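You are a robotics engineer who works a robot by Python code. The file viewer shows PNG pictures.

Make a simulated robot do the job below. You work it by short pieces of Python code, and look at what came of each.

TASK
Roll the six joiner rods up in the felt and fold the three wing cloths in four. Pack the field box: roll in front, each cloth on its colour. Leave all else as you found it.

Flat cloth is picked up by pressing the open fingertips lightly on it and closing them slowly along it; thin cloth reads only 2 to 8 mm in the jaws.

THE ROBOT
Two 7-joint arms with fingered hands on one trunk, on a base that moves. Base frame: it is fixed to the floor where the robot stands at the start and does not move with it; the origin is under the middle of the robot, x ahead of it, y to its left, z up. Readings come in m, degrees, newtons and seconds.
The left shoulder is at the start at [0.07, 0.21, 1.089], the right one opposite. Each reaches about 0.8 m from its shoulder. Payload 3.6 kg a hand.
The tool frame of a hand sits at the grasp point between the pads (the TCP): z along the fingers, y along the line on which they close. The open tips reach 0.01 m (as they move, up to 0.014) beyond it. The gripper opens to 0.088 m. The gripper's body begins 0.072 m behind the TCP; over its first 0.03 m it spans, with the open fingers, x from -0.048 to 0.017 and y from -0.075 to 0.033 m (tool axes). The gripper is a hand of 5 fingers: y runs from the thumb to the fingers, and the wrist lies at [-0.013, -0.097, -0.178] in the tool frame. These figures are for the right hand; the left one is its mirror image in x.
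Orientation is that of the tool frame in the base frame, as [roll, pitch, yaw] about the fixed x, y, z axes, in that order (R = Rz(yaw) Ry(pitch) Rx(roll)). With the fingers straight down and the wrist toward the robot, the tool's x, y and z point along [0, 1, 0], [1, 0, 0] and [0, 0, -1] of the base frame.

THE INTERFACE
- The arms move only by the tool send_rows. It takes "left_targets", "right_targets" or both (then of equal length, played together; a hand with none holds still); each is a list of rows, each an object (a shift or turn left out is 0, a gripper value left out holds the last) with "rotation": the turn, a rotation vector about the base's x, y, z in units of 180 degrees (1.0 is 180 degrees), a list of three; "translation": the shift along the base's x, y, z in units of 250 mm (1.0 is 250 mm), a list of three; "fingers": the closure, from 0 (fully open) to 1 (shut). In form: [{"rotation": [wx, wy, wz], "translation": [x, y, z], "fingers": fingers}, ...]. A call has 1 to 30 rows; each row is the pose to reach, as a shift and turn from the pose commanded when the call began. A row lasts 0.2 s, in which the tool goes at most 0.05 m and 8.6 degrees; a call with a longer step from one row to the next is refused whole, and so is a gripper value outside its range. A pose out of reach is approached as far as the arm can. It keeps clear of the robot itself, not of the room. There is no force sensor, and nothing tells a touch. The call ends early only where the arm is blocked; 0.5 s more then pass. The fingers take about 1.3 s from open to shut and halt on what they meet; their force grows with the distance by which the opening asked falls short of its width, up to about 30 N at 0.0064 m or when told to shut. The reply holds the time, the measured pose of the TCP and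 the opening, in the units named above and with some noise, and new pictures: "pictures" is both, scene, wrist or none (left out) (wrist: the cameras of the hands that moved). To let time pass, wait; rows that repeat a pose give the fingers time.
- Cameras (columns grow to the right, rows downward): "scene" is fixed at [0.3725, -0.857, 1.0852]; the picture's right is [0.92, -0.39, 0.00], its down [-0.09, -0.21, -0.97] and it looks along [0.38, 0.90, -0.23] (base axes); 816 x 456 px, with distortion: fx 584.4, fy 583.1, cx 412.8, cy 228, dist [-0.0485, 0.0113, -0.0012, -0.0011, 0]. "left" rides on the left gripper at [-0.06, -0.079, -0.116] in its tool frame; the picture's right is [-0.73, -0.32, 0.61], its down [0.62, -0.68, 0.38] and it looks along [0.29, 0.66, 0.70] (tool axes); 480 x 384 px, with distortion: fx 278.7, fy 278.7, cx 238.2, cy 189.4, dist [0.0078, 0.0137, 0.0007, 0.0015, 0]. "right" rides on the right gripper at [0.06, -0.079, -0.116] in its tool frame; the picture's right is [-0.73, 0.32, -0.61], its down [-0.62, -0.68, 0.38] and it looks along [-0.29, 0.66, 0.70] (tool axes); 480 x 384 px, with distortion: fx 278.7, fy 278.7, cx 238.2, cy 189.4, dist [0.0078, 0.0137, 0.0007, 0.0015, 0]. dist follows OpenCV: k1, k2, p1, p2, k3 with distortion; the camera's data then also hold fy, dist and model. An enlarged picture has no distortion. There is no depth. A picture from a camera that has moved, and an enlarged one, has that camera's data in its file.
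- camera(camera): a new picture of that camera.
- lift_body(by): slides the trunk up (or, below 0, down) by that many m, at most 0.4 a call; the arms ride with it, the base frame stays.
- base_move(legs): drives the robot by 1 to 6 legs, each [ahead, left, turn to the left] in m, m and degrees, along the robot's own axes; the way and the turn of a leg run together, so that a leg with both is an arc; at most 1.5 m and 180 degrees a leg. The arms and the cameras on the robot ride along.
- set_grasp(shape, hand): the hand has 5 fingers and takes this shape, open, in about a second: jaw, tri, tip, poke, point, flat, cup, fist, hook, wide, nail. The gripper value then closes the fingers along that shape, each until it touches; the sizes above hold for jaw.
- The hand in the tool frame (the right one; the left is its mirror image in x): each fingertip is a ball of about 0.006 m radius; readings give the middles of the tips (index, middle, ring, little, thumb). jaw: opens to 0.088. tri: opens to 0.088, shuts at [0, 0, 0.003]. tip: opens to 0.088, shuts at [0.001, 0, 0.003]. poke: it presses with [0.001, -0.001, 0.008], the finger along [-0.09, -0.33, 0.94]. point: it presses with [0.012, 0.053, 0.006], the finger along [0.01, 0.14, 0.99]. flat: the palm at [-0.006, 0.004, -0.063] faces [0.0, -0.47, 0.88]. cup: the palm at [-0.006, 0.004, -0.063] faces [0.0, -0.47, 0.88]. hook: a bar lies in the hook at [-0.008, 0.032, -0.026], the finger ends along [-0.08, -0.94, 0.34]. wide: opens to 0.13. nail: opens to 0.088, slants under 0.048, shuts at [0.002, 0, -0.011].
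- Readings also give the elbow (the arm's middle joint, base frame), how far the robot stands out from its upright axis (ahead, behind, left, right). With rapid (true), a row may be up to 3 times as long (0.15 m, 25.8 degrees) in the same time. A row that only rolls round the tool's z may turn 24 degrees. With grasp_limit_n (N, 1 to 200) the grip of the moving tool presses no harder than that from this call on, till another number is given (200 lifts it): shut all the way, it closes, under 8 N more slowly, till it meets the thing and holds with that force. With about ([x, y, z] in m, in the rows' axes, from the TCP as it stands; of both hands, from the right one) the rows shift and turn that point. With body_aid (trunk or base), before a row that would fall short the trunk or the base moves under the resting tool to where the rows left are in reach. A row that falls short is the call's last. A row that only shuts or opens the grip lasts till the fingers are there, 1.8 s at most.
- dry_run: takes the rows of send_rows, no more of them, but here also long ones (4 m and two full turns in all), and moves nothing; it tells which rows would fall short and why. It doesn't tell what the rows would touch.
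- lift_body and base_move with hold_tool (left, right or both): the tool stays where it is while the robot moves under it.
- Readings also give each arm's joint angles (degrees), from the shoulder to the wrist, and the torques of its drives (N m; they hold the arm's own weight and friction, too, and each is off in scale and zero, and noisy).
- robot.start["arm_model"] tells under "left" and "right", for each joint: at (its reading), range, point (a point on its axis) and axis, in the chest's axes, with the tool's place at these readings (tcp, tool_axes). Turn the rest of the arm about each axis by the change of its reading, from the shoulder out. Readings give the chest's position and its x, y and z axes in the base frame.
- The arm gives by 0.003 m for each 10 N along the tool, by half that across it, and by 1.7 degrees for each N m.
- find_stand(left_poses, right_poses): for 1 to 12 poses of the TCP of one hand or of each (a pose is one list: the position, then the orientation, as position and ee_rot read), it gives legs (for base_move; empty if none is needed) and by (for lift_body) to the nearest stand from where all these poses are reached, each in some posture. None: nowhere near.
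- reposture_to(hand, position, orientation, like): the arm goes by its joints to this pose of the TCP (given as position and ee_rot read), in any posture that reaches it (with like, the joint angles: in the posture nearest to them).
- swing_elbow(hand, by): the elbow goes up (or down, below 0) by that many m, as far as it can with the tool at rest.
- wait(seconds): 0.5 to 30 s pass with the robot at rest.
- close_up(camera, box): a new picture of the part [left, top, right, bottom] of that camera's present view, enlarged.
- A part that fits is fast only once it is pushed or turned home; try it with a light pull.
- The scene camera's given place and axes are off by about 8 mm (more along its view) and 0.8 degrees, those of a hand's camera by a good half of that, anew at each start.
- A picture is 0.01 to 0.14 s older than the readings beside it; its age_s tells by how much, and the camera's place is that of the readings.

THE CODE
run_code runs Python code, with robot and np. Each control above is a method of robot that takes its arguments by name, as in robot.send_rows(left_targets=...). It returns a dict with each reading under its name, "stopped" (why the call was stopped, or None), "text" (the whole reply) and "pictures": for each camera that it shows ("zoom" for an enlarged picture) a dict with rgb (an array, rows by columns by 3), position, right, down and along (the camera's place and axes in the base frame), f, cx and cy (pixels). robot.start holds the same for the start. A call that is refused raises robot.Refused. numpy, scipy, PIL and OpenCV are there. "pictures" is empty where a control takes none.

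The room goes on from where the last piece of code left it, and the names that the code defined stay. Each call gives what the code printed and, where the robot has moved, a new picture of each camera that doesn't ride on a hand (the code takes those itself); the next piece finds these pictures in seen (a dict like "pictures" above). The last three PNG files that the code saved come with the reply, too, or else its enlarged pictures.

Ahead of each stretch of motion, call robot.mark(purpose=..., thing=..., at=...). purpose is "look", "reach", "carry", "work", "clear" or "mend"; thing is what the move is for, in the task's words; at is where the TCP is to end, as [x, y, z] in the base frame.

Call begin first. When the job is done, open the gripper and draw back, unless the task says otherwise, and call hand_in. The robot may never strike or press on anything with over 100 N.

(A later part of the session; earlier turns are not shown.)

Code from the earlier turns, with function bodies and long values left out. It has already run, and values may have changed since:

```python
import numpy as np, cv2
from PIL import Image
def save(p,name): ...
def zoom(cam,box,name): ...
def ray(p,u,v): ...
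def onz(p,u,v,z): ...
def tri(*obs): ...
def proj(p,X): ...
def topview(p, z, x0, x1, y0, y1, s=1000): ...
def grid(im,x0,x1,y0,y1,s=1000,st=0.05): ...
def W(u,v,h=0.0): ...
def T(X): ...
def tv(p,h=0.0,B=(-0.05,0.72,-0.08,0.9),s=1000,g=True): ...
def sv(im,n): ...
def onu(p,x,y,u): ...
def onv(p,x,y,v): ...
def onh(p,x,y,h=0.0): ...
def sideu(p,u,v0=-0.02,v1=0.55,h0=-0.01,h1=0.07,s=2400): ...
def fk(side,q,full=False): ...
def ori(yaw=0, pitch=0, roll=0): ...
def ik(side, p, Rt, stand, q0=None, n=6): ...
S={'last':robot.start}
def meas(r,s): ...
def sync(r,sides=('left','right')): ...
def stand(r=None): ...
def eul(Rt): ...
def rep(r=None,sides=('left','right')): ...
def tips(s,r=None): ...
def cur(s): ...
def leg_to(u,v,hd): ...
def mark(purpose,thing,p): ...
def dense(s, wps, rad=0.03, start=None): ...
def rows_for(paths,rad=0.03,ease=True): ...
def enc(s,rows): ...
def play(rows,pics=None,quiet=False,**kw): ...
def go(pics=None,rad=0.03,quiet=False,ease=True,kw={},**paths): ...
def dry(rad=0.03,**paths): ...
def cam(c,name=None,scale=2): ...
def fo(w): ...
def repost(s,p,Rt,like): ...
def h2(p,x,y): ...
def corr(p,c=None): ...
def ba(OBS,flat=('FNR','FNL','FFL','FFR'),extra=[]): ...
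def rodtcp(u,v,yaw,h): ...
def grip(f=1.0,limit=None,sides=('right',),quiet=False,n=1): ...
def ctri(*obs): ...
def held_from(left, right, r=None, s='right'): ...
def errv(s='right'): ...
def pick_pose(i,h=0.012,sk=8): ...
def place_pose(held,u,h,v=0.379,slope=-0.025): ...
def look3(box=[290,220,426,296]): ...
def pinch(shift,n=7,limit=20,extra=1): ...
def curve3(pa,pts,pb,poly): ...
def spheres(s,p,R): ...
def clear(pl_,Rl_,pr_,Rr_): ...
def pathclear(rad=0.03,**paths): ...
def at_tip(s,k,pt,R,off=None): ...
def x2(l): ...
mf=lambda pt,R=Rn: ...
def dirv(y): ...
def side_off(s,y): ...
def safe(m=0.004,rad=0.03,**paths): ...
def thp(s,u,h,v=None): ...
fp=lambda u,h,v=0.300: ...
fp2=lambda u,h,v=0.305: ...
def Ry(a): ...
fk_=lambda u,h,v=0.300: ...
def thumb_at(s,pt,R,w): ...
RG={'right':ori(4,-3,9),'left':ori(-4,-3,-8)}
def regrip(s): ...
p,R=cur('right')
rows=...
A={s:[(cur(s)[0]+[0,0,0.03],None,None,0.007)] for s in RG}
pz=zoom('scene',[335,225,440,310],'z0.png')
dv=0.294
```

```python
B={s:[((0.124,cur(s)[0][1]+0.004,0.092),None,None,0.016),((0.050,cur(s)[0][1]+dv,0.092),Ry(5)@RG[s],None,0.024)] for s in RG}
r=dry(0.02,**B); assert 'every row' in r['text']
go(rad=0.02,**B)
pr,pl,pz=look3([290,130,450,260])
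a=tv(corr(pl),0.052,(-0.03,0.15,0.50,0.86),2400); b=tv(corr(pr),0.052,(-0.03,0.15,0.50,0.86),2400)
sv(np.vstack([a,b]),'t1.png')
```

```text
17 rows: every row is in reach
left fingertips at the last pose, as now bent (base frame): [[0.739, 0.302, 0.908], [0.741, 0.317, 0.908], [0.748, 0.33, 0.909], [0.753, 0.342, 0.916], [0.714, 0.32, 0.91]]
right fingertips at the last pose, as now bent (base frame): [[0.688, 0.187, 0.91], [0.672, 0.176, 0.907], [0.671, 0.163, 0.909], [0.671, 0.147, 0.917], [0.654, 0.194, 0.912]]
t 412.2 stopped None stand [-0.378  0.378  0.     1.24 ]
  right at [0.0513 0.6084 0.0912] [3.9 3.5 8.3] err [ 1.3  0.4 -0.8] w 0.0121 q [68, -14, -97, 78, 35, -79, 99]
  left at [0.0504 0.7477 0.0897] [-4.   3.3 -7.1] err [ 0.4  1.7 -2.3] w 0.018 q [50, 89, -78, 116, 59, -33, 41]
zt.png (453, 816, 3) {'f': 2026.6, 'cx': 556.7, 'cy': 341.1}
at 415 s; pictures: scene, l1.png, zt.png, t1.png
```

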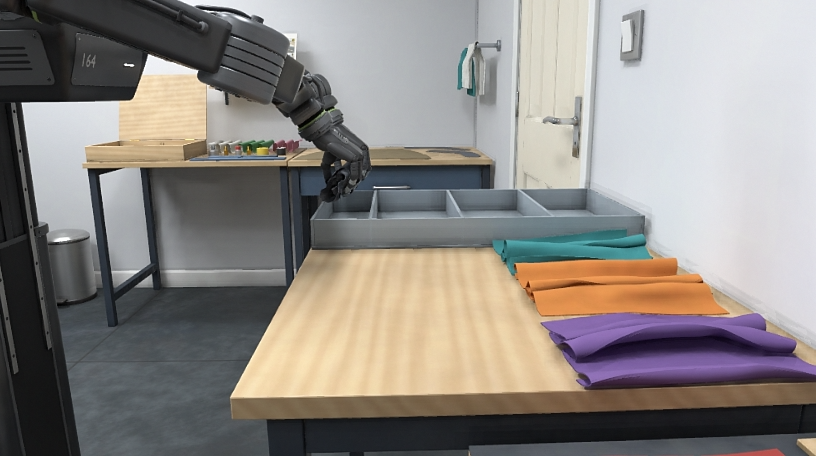

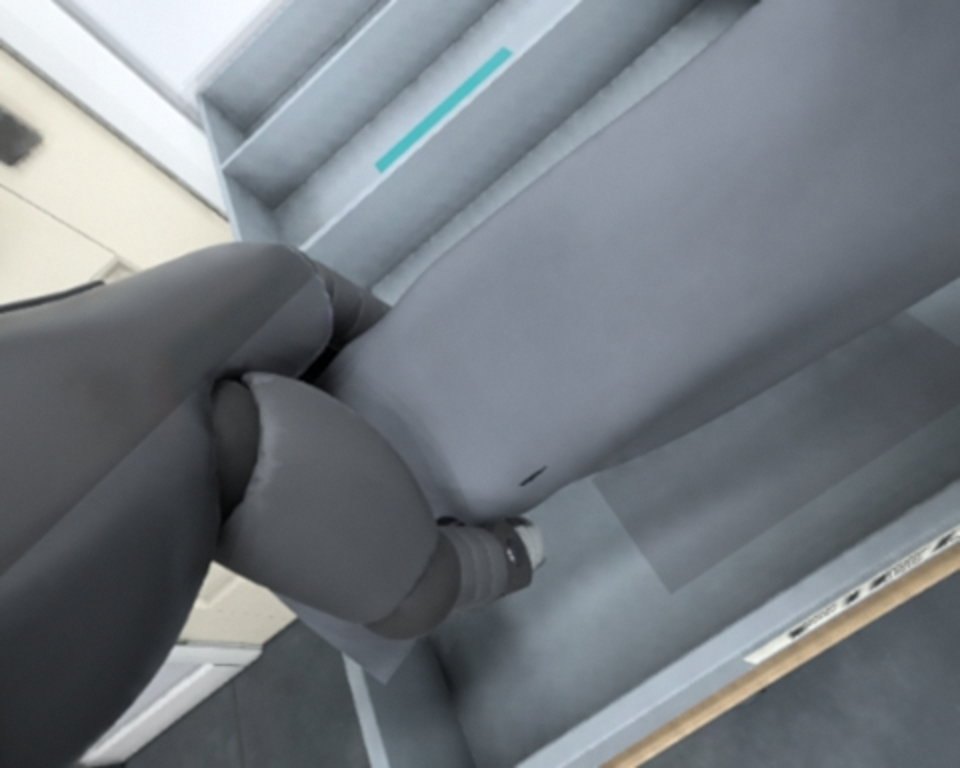

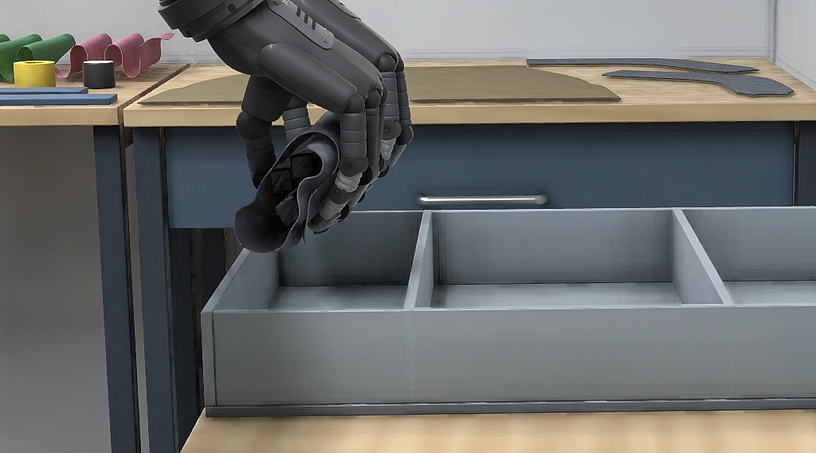

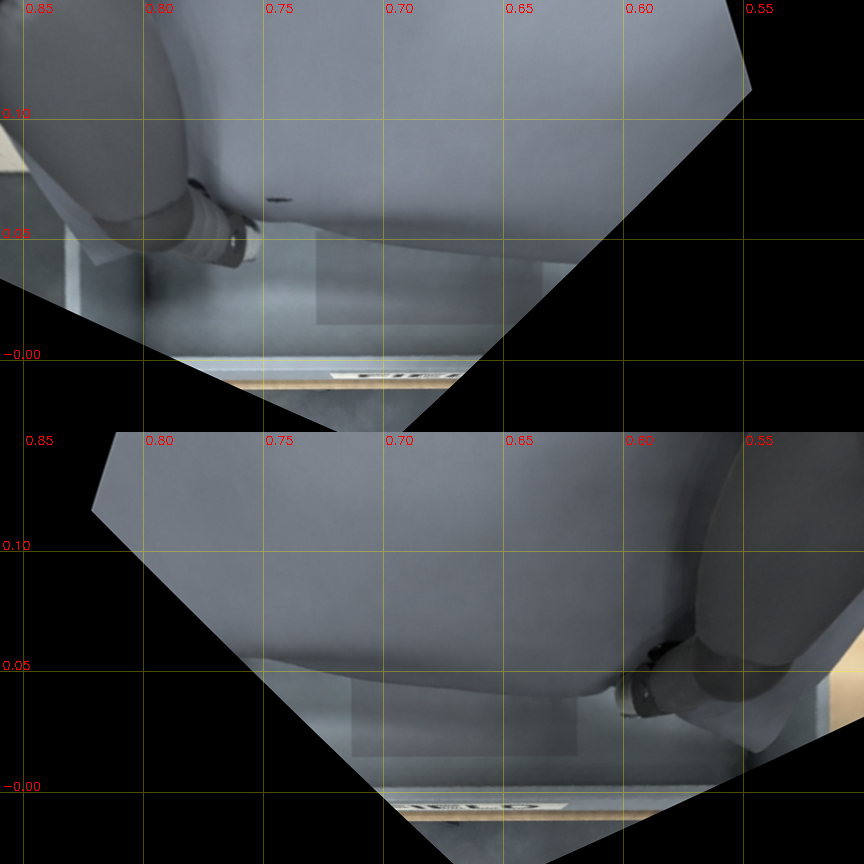

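```python
z=zoom('scene',[305,140,395,230],'zt.png'); z['cam']='scene'
for nm,(x,y) in dict(div_near=(405,308),div_far=(424,211),wall_in_near=(213,311),wall_in_far=(252,248)).items(): print(nm,onh(corr(pz),x,y,0.052).round(4))
for nm,(x,y),v in [('thumb mcp',(236,125),0.60),('thumb ip',(251,178),0.605),('r index pip',(402,135),0.615),('l pip',(412,135),0.74),('loop',(235,222),0.555),('loop bottom',(262,251),0.555),('tail',(304,243),0.555)]:
    print(nm,onv(corr(pz),x,y,v).round(4))
for x,y in [(515,766),(700,648),(958,482)]: print('wall L',onh(corr(pl),x/2-.25,y/2-.25,0.052).round(4))
```

```text
zt.png (453, 816, 3) {'f': 2927.9, 'cx': 722.9, 'cy': 442.4}
div_near [0.099  0.5304 0.052 ]
div_far [0.0959 0.835  0.052 ]
wall_in_near [0.0026 0.5271 0.052 ]
wall_in_far [2.000e-04 7.045e-01 5.200e-02]
thumb mcp [0.0079 0.6    0.137 ]
thumb ip [0.0141 0.605  0.108 ]
r index pip [0.0947 0.615  0.1293]
l pip [0.0938 0.74   0.1136]
loop [0.0116 0.555  0.0926]
loop bottom [0.0248 0.555  0.0774]
tail [0.0465 0.555  0.0814]
wall L [0.0013 0.7885 0.052 ]
wall L [0.0009 0.7297 0.052 ]
wall L [0.0015 0.6592 0.052 ]
at 415 s; pictures: zt.png
```

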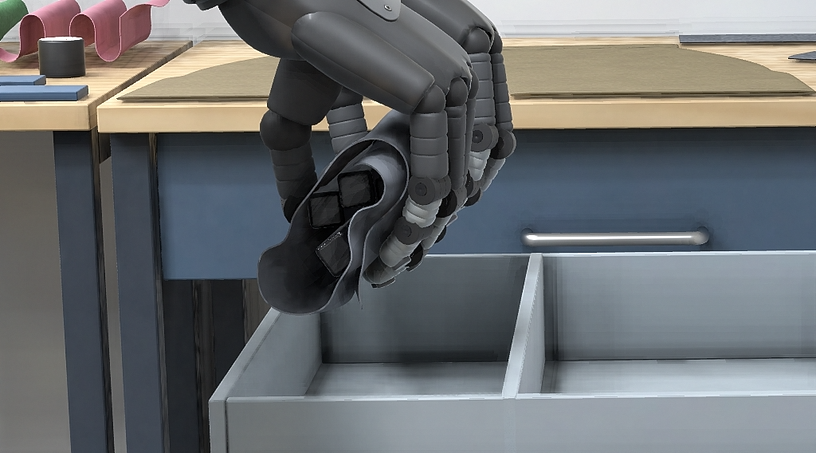

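```python
V0={s:cur(s)[0][1] for s in RG}
B={s:[((0.043,V0[s],0.065),Ry(11)@RG[s],None,0.015),((0.041,V0[s],0.033),Ry(12)@RG[s],None,0.012),((0.048,V0[s],0.0205),Ry(2)@RG[s],None,0.005)] for s in RG}
r=dry(0.004,**B); assert 'every row' in r['text']
mark('carry','roll',(0.048,V0['right'],0.0205))
go(rad=0.004,**B)
l0=cam('left','l0.png')
mark('clear','roll',(0.046,V0['right'],0.10))
rows={s:[(np.array([0.048-0.002*min(1,(i+1)/3),V0[s],0.0205]),Ry(1)@RG[s],fo(w)) for i,w in enumerate((0.026,0.036,0.046,0.046))] for s in RG}
play(rows)
print(tips('left'),tips('right'))
pr,pl,pz=look3([290,130,450,260])
```

```text
9 rows: every row is in reach
left fingertips at the last pose, as now bent (base frame): [[0.736, 0.303, 0.837], [0.739, 0.318, 0.837], [0.746, 0.33, 0.838], [0.751, 0.342, 0.845], [0.712, 0.32, 0.838]]
right fingertips at the last pose, as now bent (base frame): [[0.685, 0.188, 0.84], [0.671, 0.176, 0.836], [0.669, 0.164, 0.838], [0.669, 0.148, 0.846], [0.654, 0.195, 0.84]]
t 417.6 stopped None stand [-0.378  0.378  0.     1.239]
  right at [0.0496 0.6089 0.0208] [4.  0.7 8.2] err [1.6 0.9 0.3] w 0.0122 q [56, -15, -98, 70, 21, -74, 97]
  left at [0.0492 0.7464 0.0184] [-4.2  0.4 -7.2] err [ 1.2  0.4 -2.1] w 0.0182 q [40, 82, -79, 108, 39, -23, 55]
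t 420.4 stopped None stand [-0.378  0.378  0.     1.24 ]
  right at [0.0458 0.6087 0.0193] [4. 0. 8.] err [-0.2  0.7 -1.2] w 0.0442 q [54, -15, -95, 70, 17, -75, 95]
  left at [0.0455 0.7468 0.0174] [-4.2 -0.1 -6.7] err [-0.5  0.8 -3.1] w 0.0439 q [39, 83, -79, 109, 36, -22, 58]
[[0.0745 0.7398 0.0152]
 [0.0728 0.7531 0.0134]
 [0.076  0.7681 0.0142]
 [0.0794 0.7796 0.023 ]
 [0.0181 0.7487 0.0138]] [[0.0741 0.6156 0.0171]
 [0.0742 0.6022 0.0135]
 [0.0764 0.5877 0.0168]
 [0.0794 0.5741 0.0248]
 [0.0166 0.6076 0.0159]]
zt.png (453, 816, 3) {'f': 2026.6, 'cx': 556.7, 'cy': 341.1}
at 421 s; pictures: scene, r1.png, l1.png, zt.png
```

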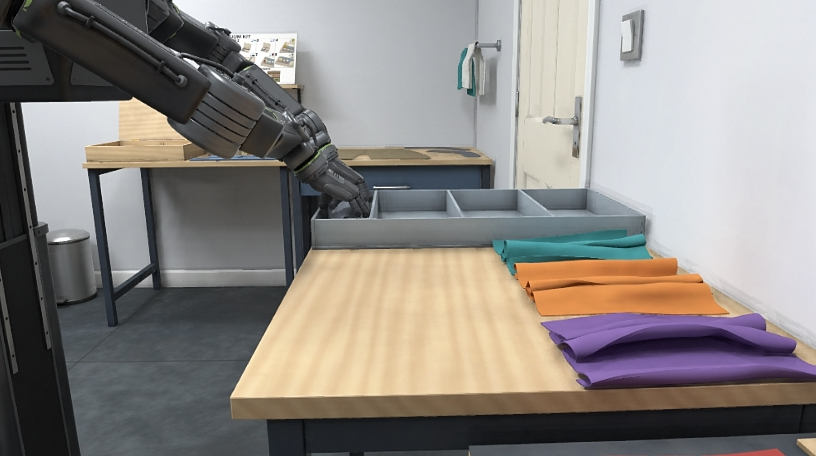

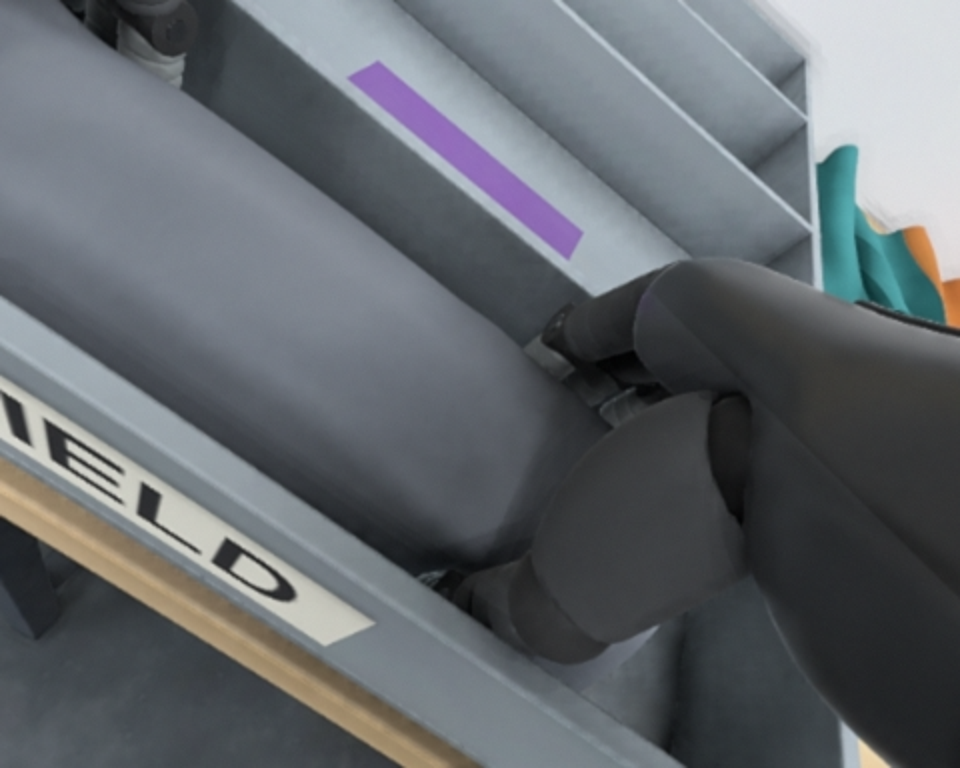

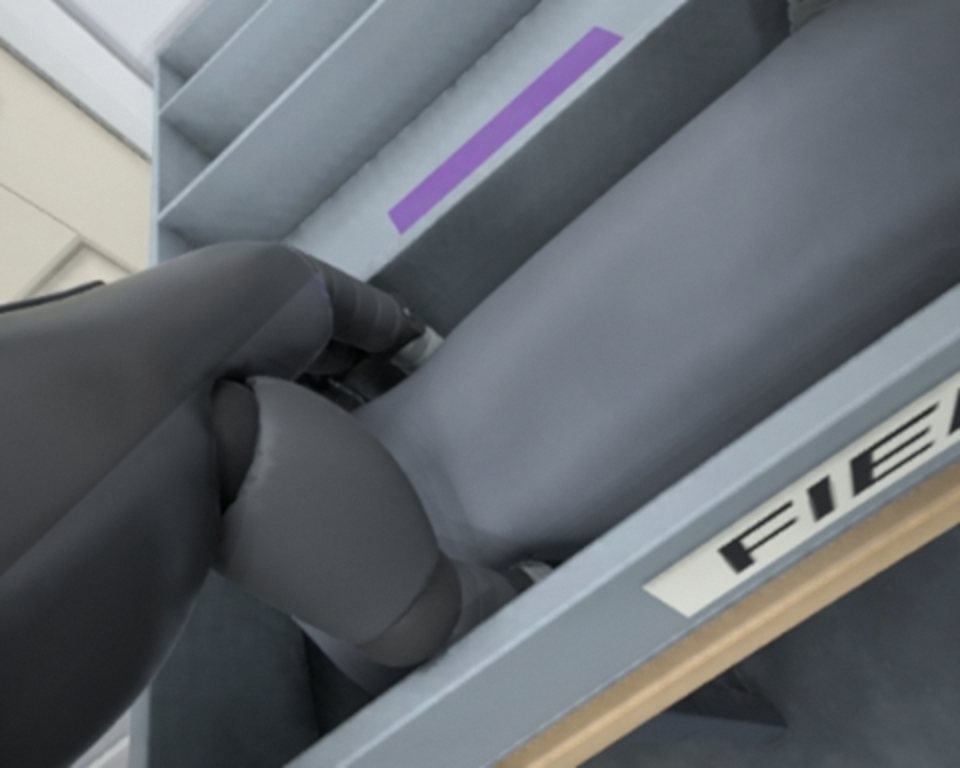

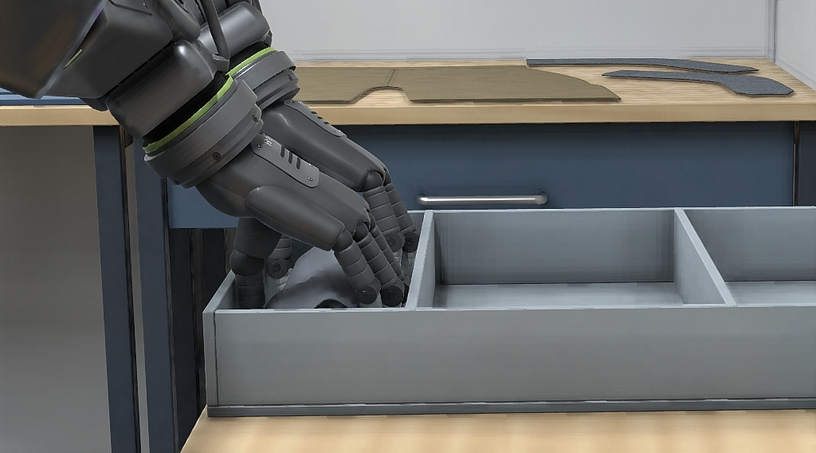

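```python
rows={s:[(np.array([0.047,V0[s],h]),RG[s],fo(w)) for h,w in ((0.021,0.052),(0.024,0.054),(0.030,0.056),(0.037,0.06),(0.045,0.064),(0.055,0.068),(0.07,0.07),(0.09,0.07),(0.11,0.07),(0.12,0.07))] for s in RG}
play(rows)
pr,pl,pz=look3([290,150,450,260])
```

```text
t 423.9 stopped None stand [-0.378  0.378  0.     1.238]
  right at [0.0473 0.6093 0.1176] [ 3.6 -0.5  8. ] err [ 0.3  1.3 -2.4] w 0.0651 q [76, -15, -101, 83, 38, -81, 106]
  left at [0.0471 0.7485 0.1166] [-3.8 -1.2 -6.9] err [ 0.1  2.5 -3.4] w 0.0649 q [45, 93, -72, 121, 55, -30, 45]
zt.png (453, 816, 3) {'f': 2396.2, 'cx': 583.8, 'cy': 320.8}
at 425 s; pictures: scene, r1.png, l1.png, zt.png
```

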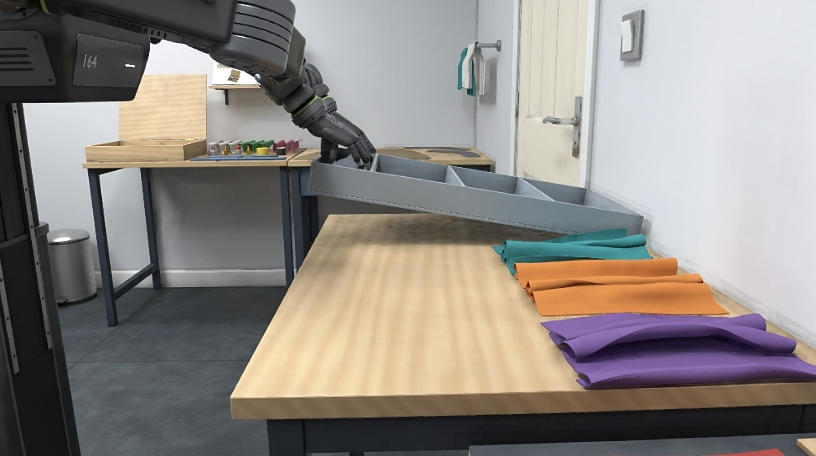

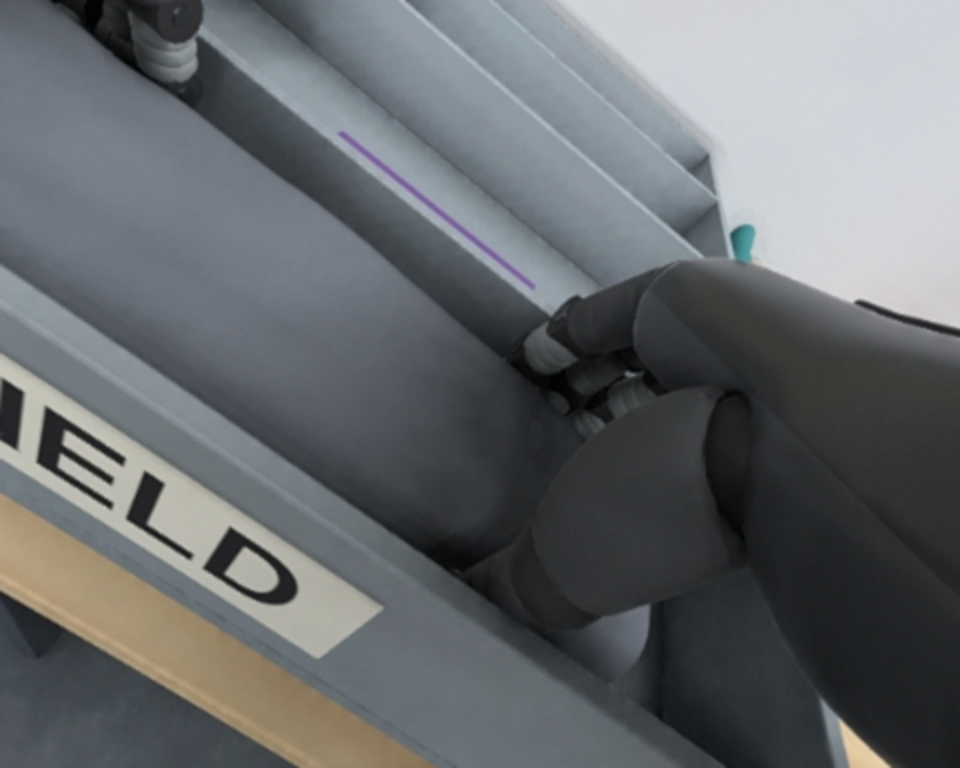

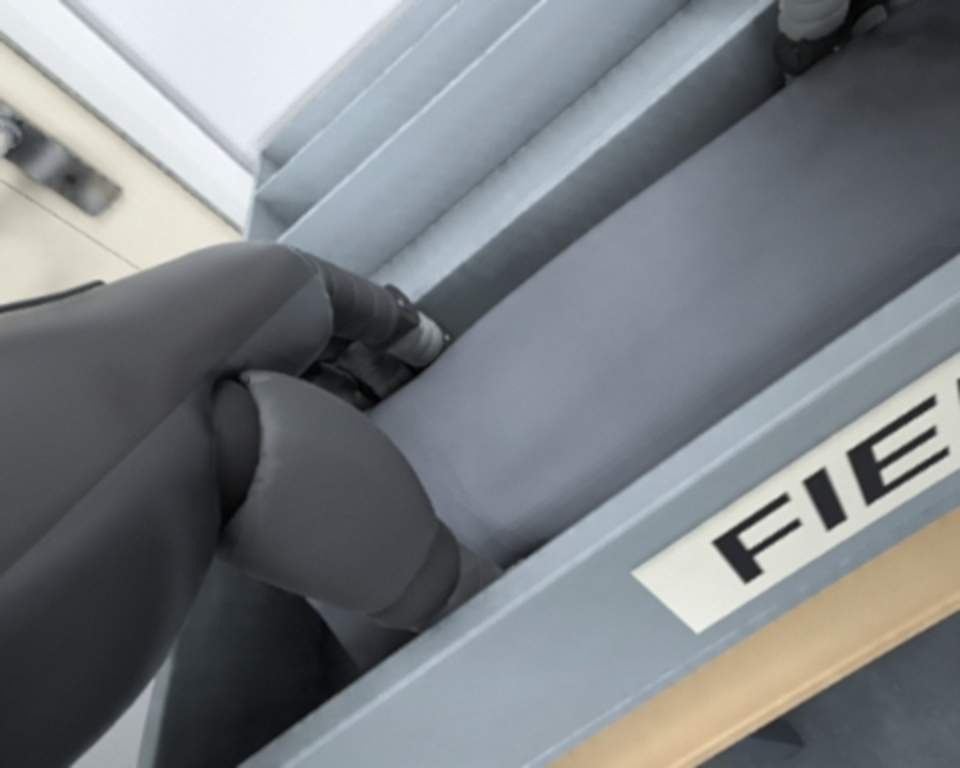

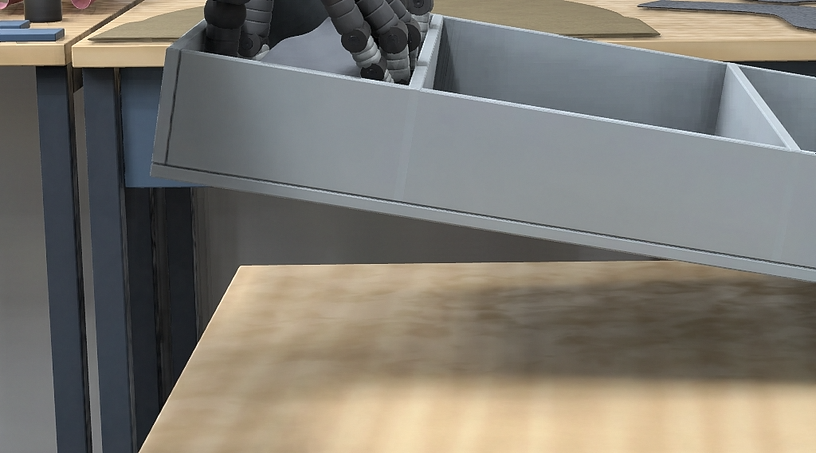

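```python
c=onv(corr(pz),150,175,0.517); print(c)
htd=0.117-c[2]*0.55/0.60; print(htd)
mark('mend','field box',(0.047,V0['right'],htd))
hs=[0.112,0.10,0.087,0.074,0.061,0.05,0.041,0.034,0.029,0.025,0.022]
hs=[h for h in hs if h>htd+0.001]+[max(htd-0.001,0.017)]
rows={s:[(np.array([0.047,V0[s],h]),RG[s],fo(0.07)) for h in hs] for s in RG}
play(rows)
pr,pl,pz=look3([290,170,670,280])
```

```text
[-0.0053  0.517   0.1013]
0.02414166666666666
t 427.7 stopped None stand [-0.378  0.378  0.     1.24 ]
  right at [0.0471 0.6083 0.0316] [ 3.7 -3.3  8. ] err [0.1 0.3 8.5] w 0.0684 q [54, -16, -96, 71, 15, -77, 97]
  left at [0.0482 0.746  0.0315] [-3.9 -3.3 -6.7] err [1.2 0.  8.4] w 0.0667 q [37, 84, -77, 110, 29, -21, 63]
zt.png (453, 816, 3) {'f': 1244.5, 'cx': 262.0, 'cy': 232.3}
at 428 s; pictures: scene, r1.png, l1.png, zt.png
```

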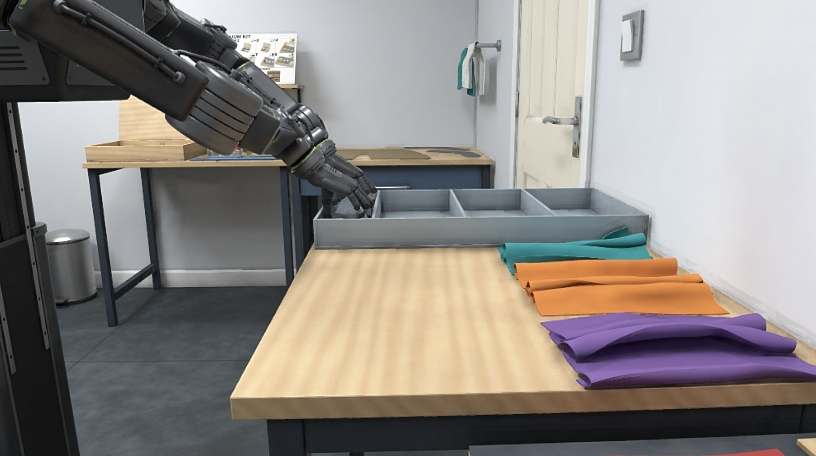

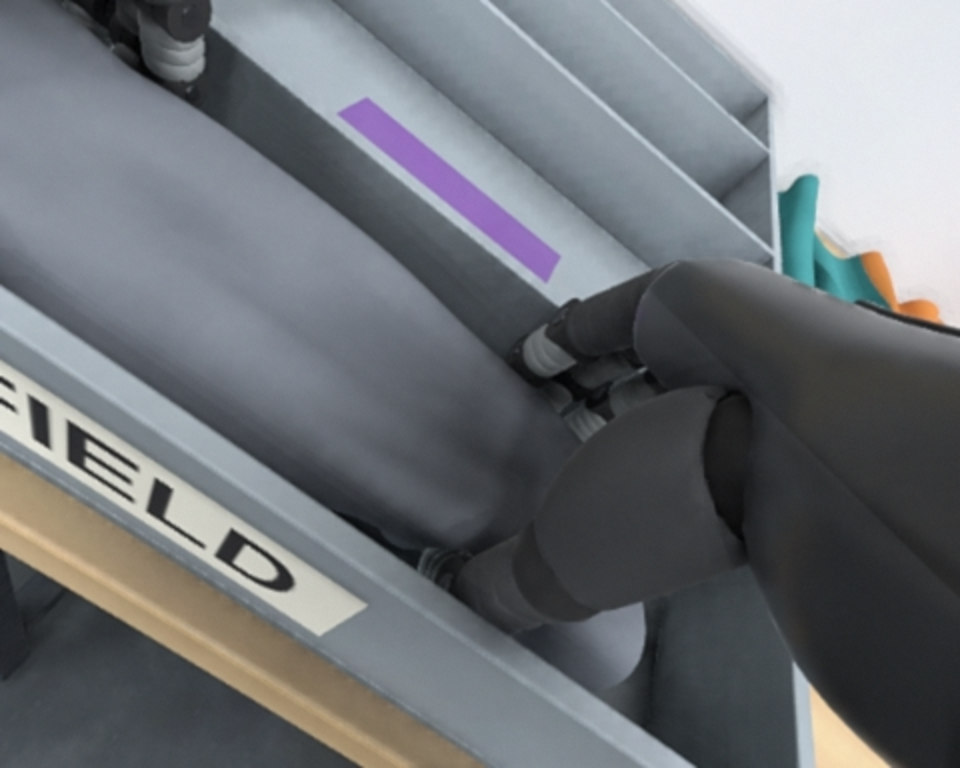

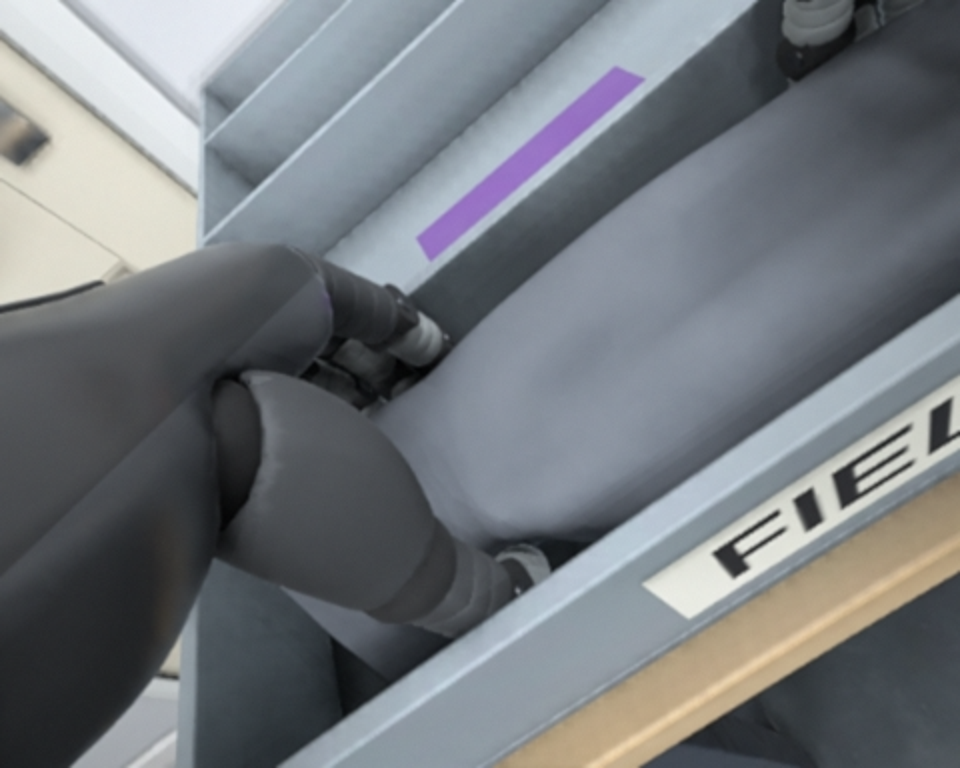

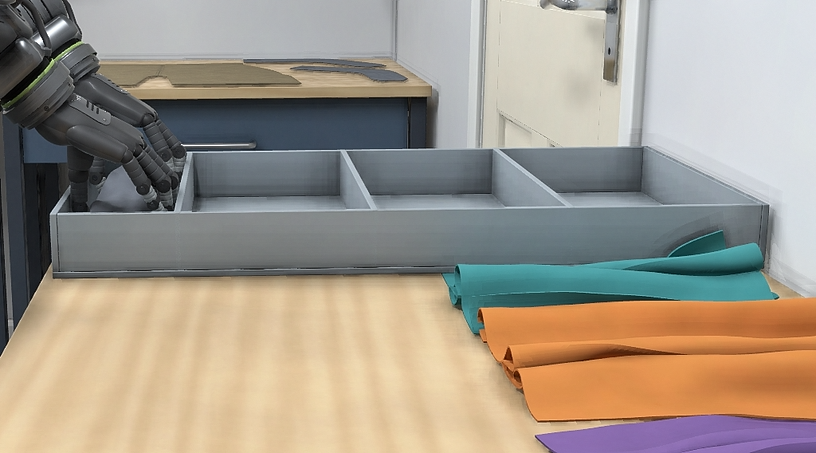

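```python
rows={s:[(np.array([0.0478,V0[s],h]),RG[s],fo(w)) for h,w in ((0.027,0.062),(0.030,0.056),(0.031,0.056),(0.036,0.056),(0.044,0.056))] for s in RG}
play(rows)
pz=zoom('scene',[290,170,450,260],'zt.png'); pz['cam']='scene'
pl=cam('left','l1.png')
```

```text
t 430.4 stopped None stand [-0.378  0.378  0.     1.24 ]
  right at [0.0472 0.6072 0.0448] [ 3.9 -1.5  8. ] err [-0.6 -0.8  0.8] w 0.0345 q [55, -14, -94, 75, 17, -79, 95]
  left at [0.0499 0.7455 0.0416] [-3.9 -1.5 -6.8] err [ 2.1 -0.5 -2.4] w 0.0588 q [40, 85, -77, 113, 37, -24, 57]
zt.png (453, 816, 3) {'f': 2927.9, 'cx': 622.7, 'cy': 291.6}
at 432 s; pictures: scene, zt.png, l1.png
```

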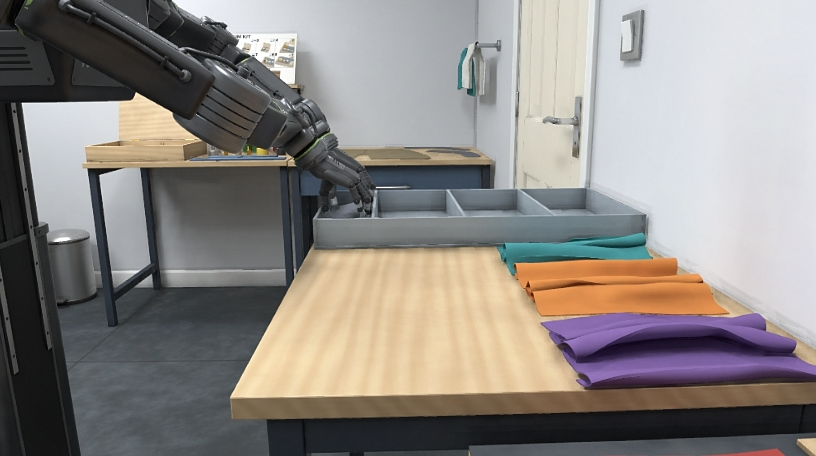

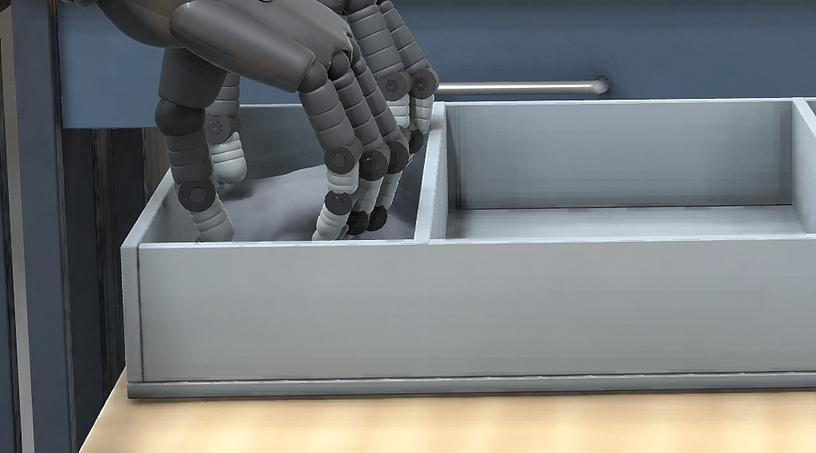

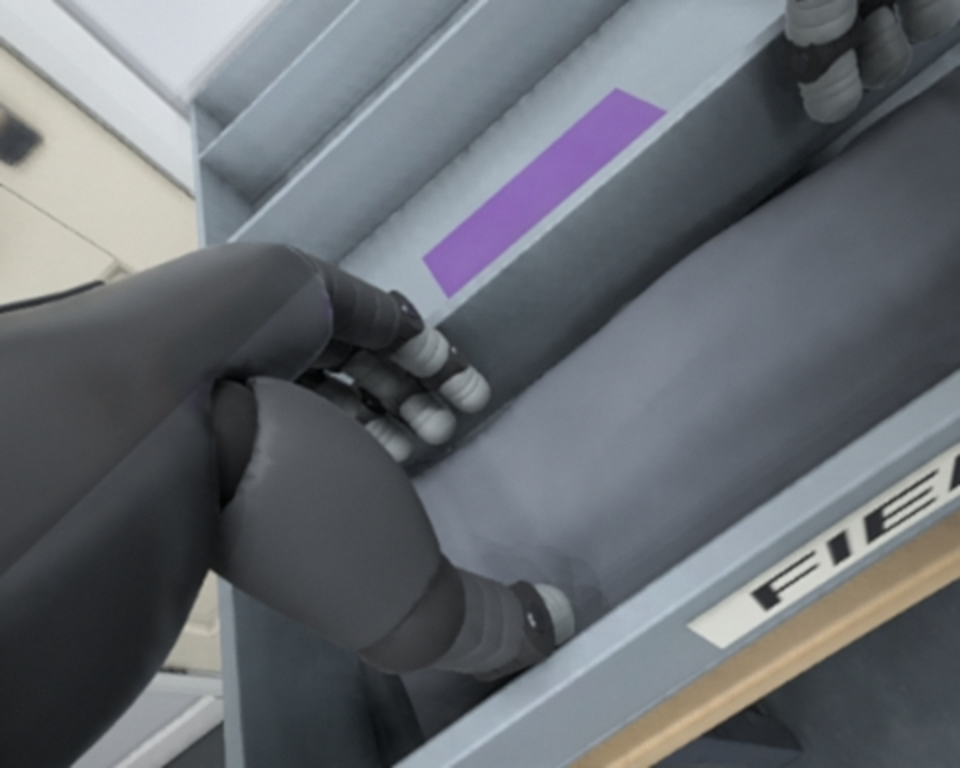

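```python
mark('clear','roll',(0.05,V0['right'],0.11))
B={s:[((0.0478,V0[s],0.07),None,None,0.012),((0.05,V0[s]-0.01,0.115),Ry(8)@RG[s],None,0.025)] for s in RG}
go(rad=0.01,**B)
pr,pl,pz=look3([290,170,450,260])
a=tv(corr(pl),0.015,(-0.03,0.15,0.50,0.86),2400); b=tv(corr(pr),0.015,(-0.03,0.15,0.50,0.86),2400)
sv(np.vstack([a,b]),'zt.png')
```

```text
t 434.1 stopped None stand [-0.378  0.378  0.     1.239]
  right at [0.0515 0.5972 0.1146] [3.7 6.4 9. ] err [ 1.5 -0.8 -0.4] w 0.056 q [72, -12, -94, 82, 41, -81, 98]
  left at [0.05   0.7365 0.1122] [-4.2  6.4 -7.4] err [-0.   0.5 -2.8] w 0.0569 q [48, 88, -71, 118, 65, -41, 37]
zt.png (453, 816, 3) {'f': 2927.9, 'cx': 622.7, 'cy': 291.6}
at 434 s; pictures: scene, r1.png, l1.png, zt.png
```

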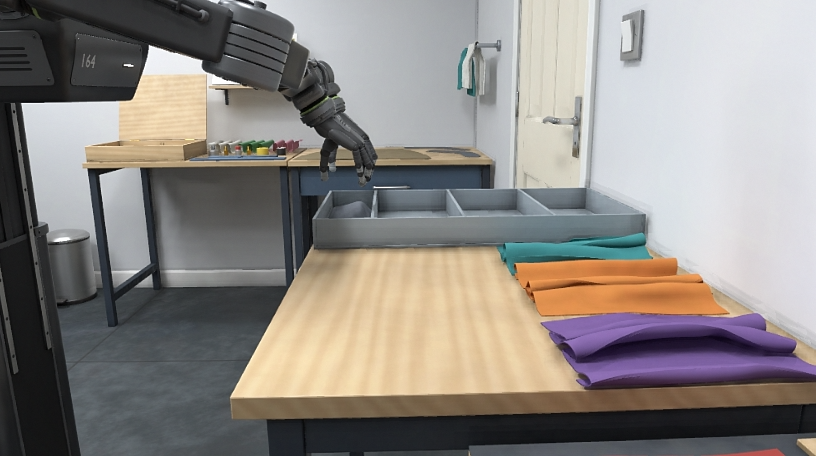

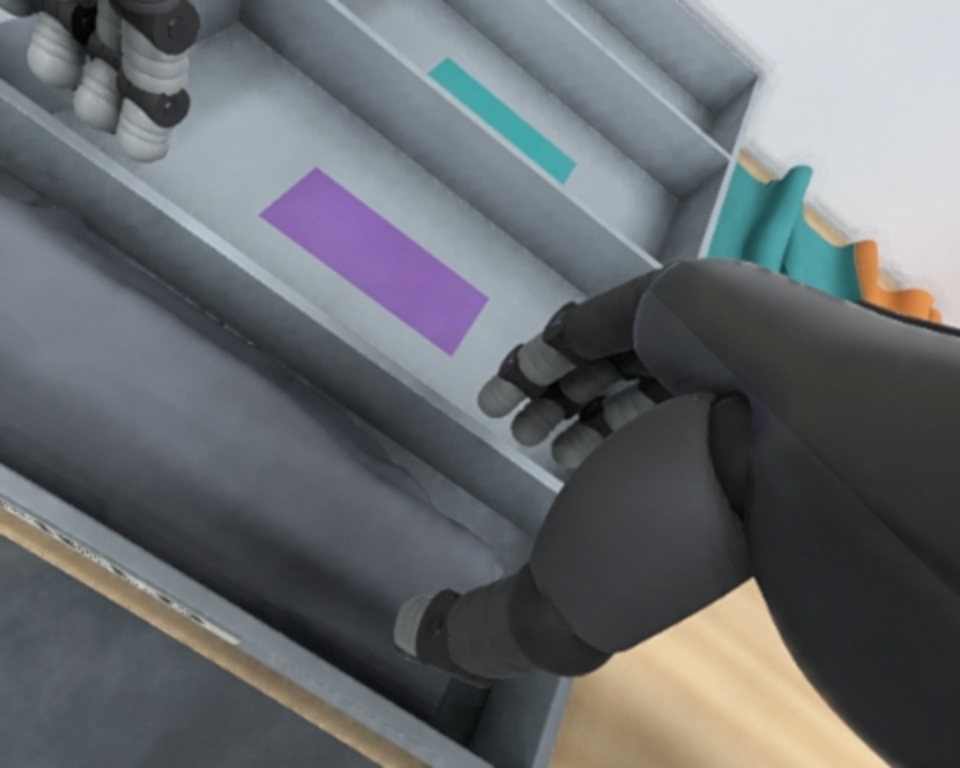

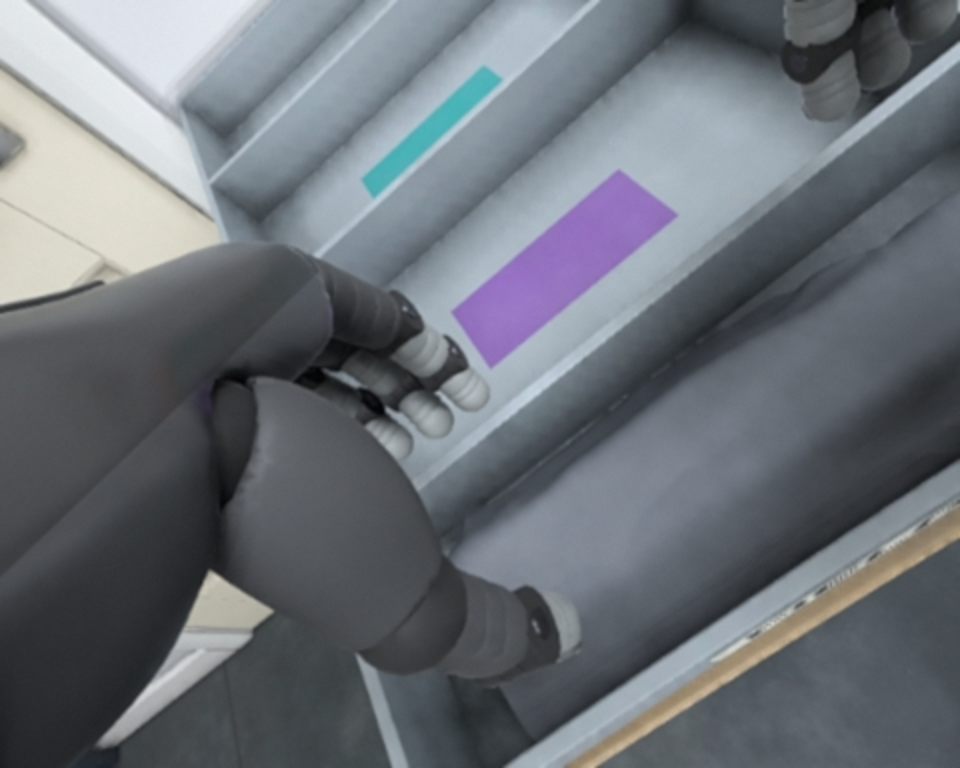

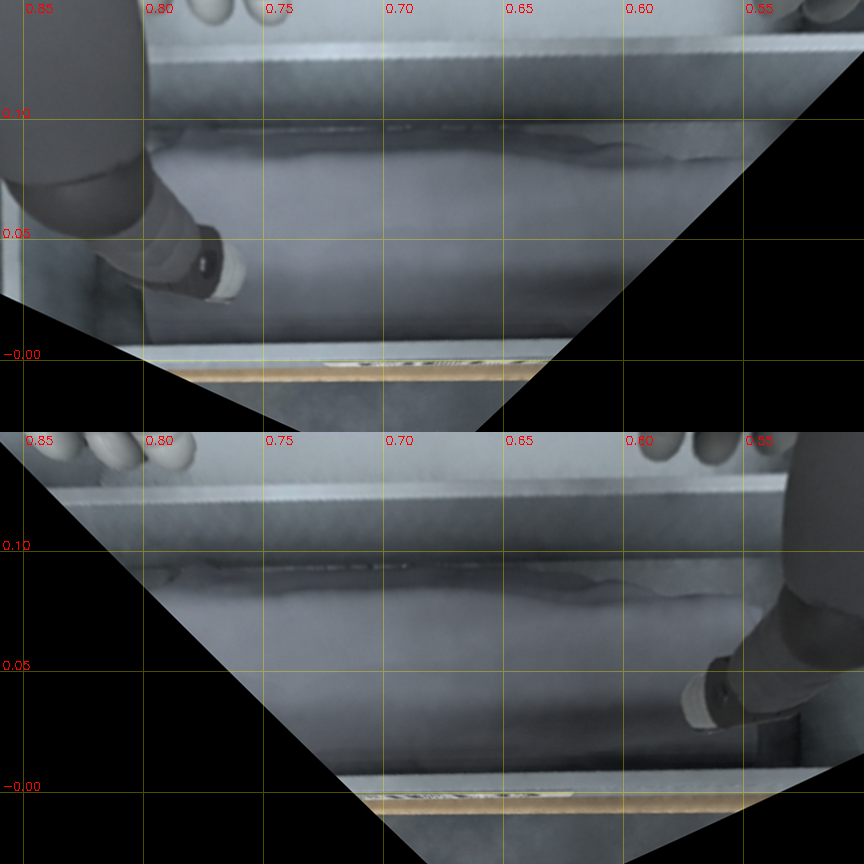

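```python
Lp=[((0.01,0.55,0.11),ori(28,6,0),fo(0.03),0.04)]
Rp=[((0.08,0.42,0.14),ori(8,4,6),None,0.045),((0.14,0.22,0.14),ori(10,0,0),fo(0.05),0.045)]
safe(rad=0.03,left=Lp,right=Rp); r=dry(0.03,left=Lp,right=Rp); assert 'every row' in r['text']
mark('look','roll',(0.01,0.55,0.11))
go(left=Lp,right=Rp)
pl=cam('left','l1.png'); pr=cam('right','r1.png')
uv,_=proj(corr(pl),np.array([W(0.05,0.548,0.02)])); x,y=uv[0]; print(x,y)
z=zoom('left',[int(max(0,x-80)),int(max(0,y-64)),int(min(480,x+80)),int(min(384,y+64))],'zl.png'); z['cam']='left'
```

```text
clear 0.011
10 rows: every row is in reach
left fingertips at the last pose, as now bent (base frame): [[0.651, 0.145, 0.922], [0.65, 0.159, 0.922], [0.649, 0.173, 0.926], [0.651, 0.186, 0.937], [0.583, 0.142, 0.93]]
right fingertips at the last pose, as now bent (base frame): [[0.65, -0.211, 0.957], [0.647, -0.224, 0.958], [0.645, -0.238, 0.961], [0.643, -0.251, 0.971], [0.582, -0.202, 0.958]]
t 437.9 stopped None stand [-0.378  0.378  0.     1.24 ]
  left at [0.0108 0.5504 0.1084] [27.7  6.2  0.4] err [ 0.8  0.4 -1.6] w 0.0314 q [101, 42, -131, 136, 45, -81, 133]
  right at [0.1406 0.2186 0.1397] [9.9 0.  0.1] err [ 0.6 -1.4 -0.3] w 0.0505 q [98, 48, -119, 116, 44, -52, 79]
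307.70753293343796 211.52510457498607
zl.png (384, 480, 3) {'f': 837.1, 'cx': 34.6, 'cy': 127.3}
at 438 s; pictures: scene, l1.png, r1.png, zl.png
```

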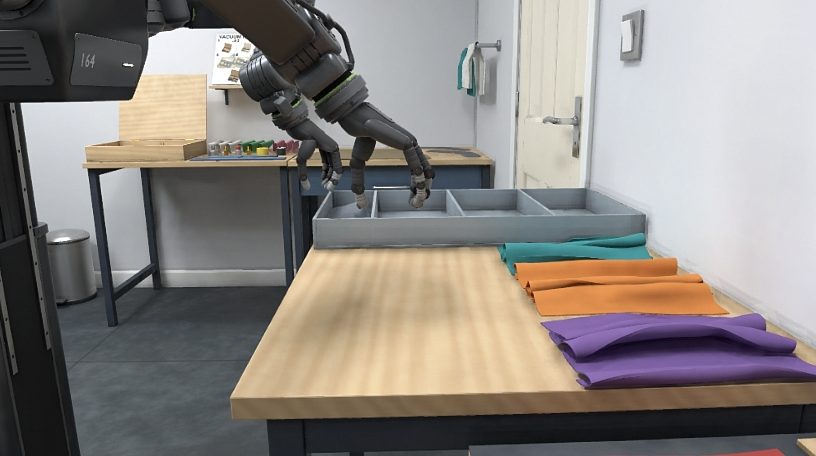

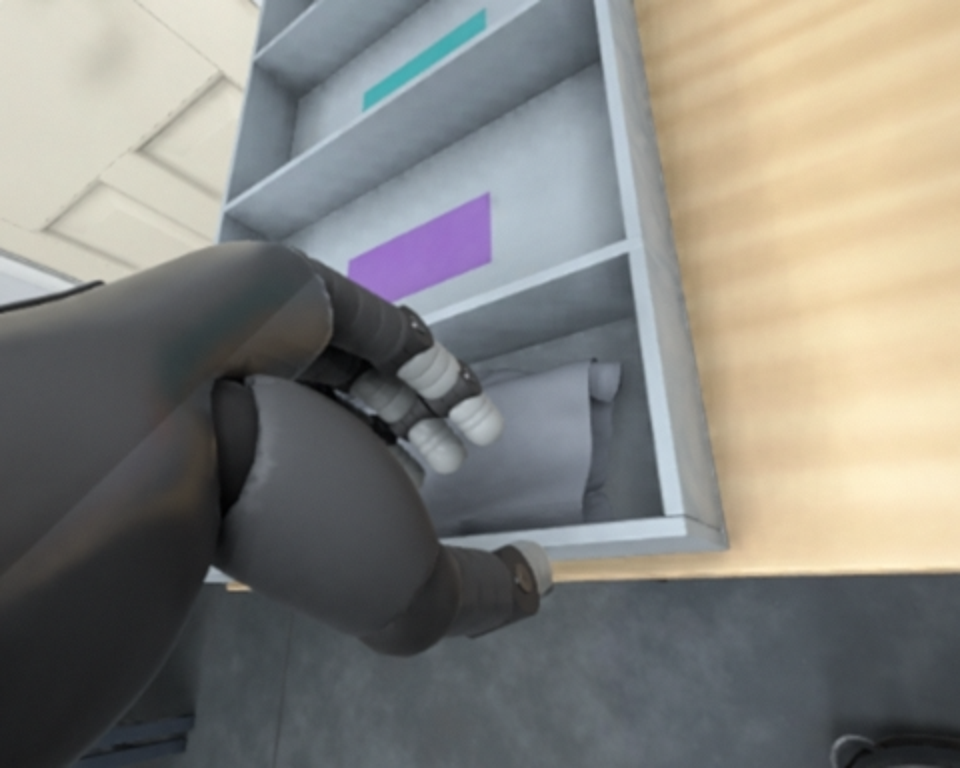

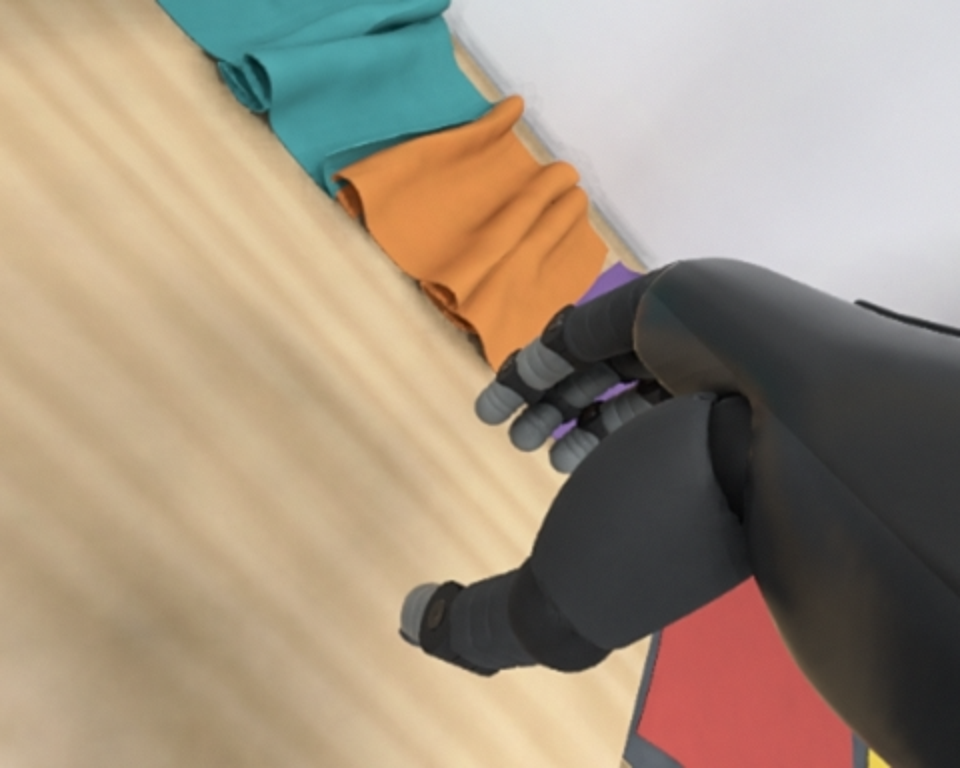

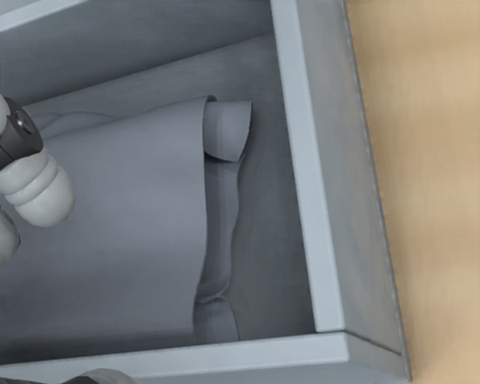

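```python
z=zoom('left',[245,170,345,270],'zl.png'); z['cam']='left'
acc=np.mean([robot.close_up(camera='left',box=[245,170,345,270])['pictures']['zoom']['rgb'].astype(float) for _ in range(4)],0)
im=np.clip((acc-55)*2.6,0,255).astype(np.uint8)
Image.fromarray(im).resize((1200,960),Image.BICUBIC).save('zl.png')
cz=corr(z); print(T(cz['position']))
```

```text
zl.png (384, 480, 3) {'f': 1071.0, 'cx': 22.4, 'cy': 74.5}
[-0.0184  0.4693  0.2303]
at 438 s; pictures: zl.png
```

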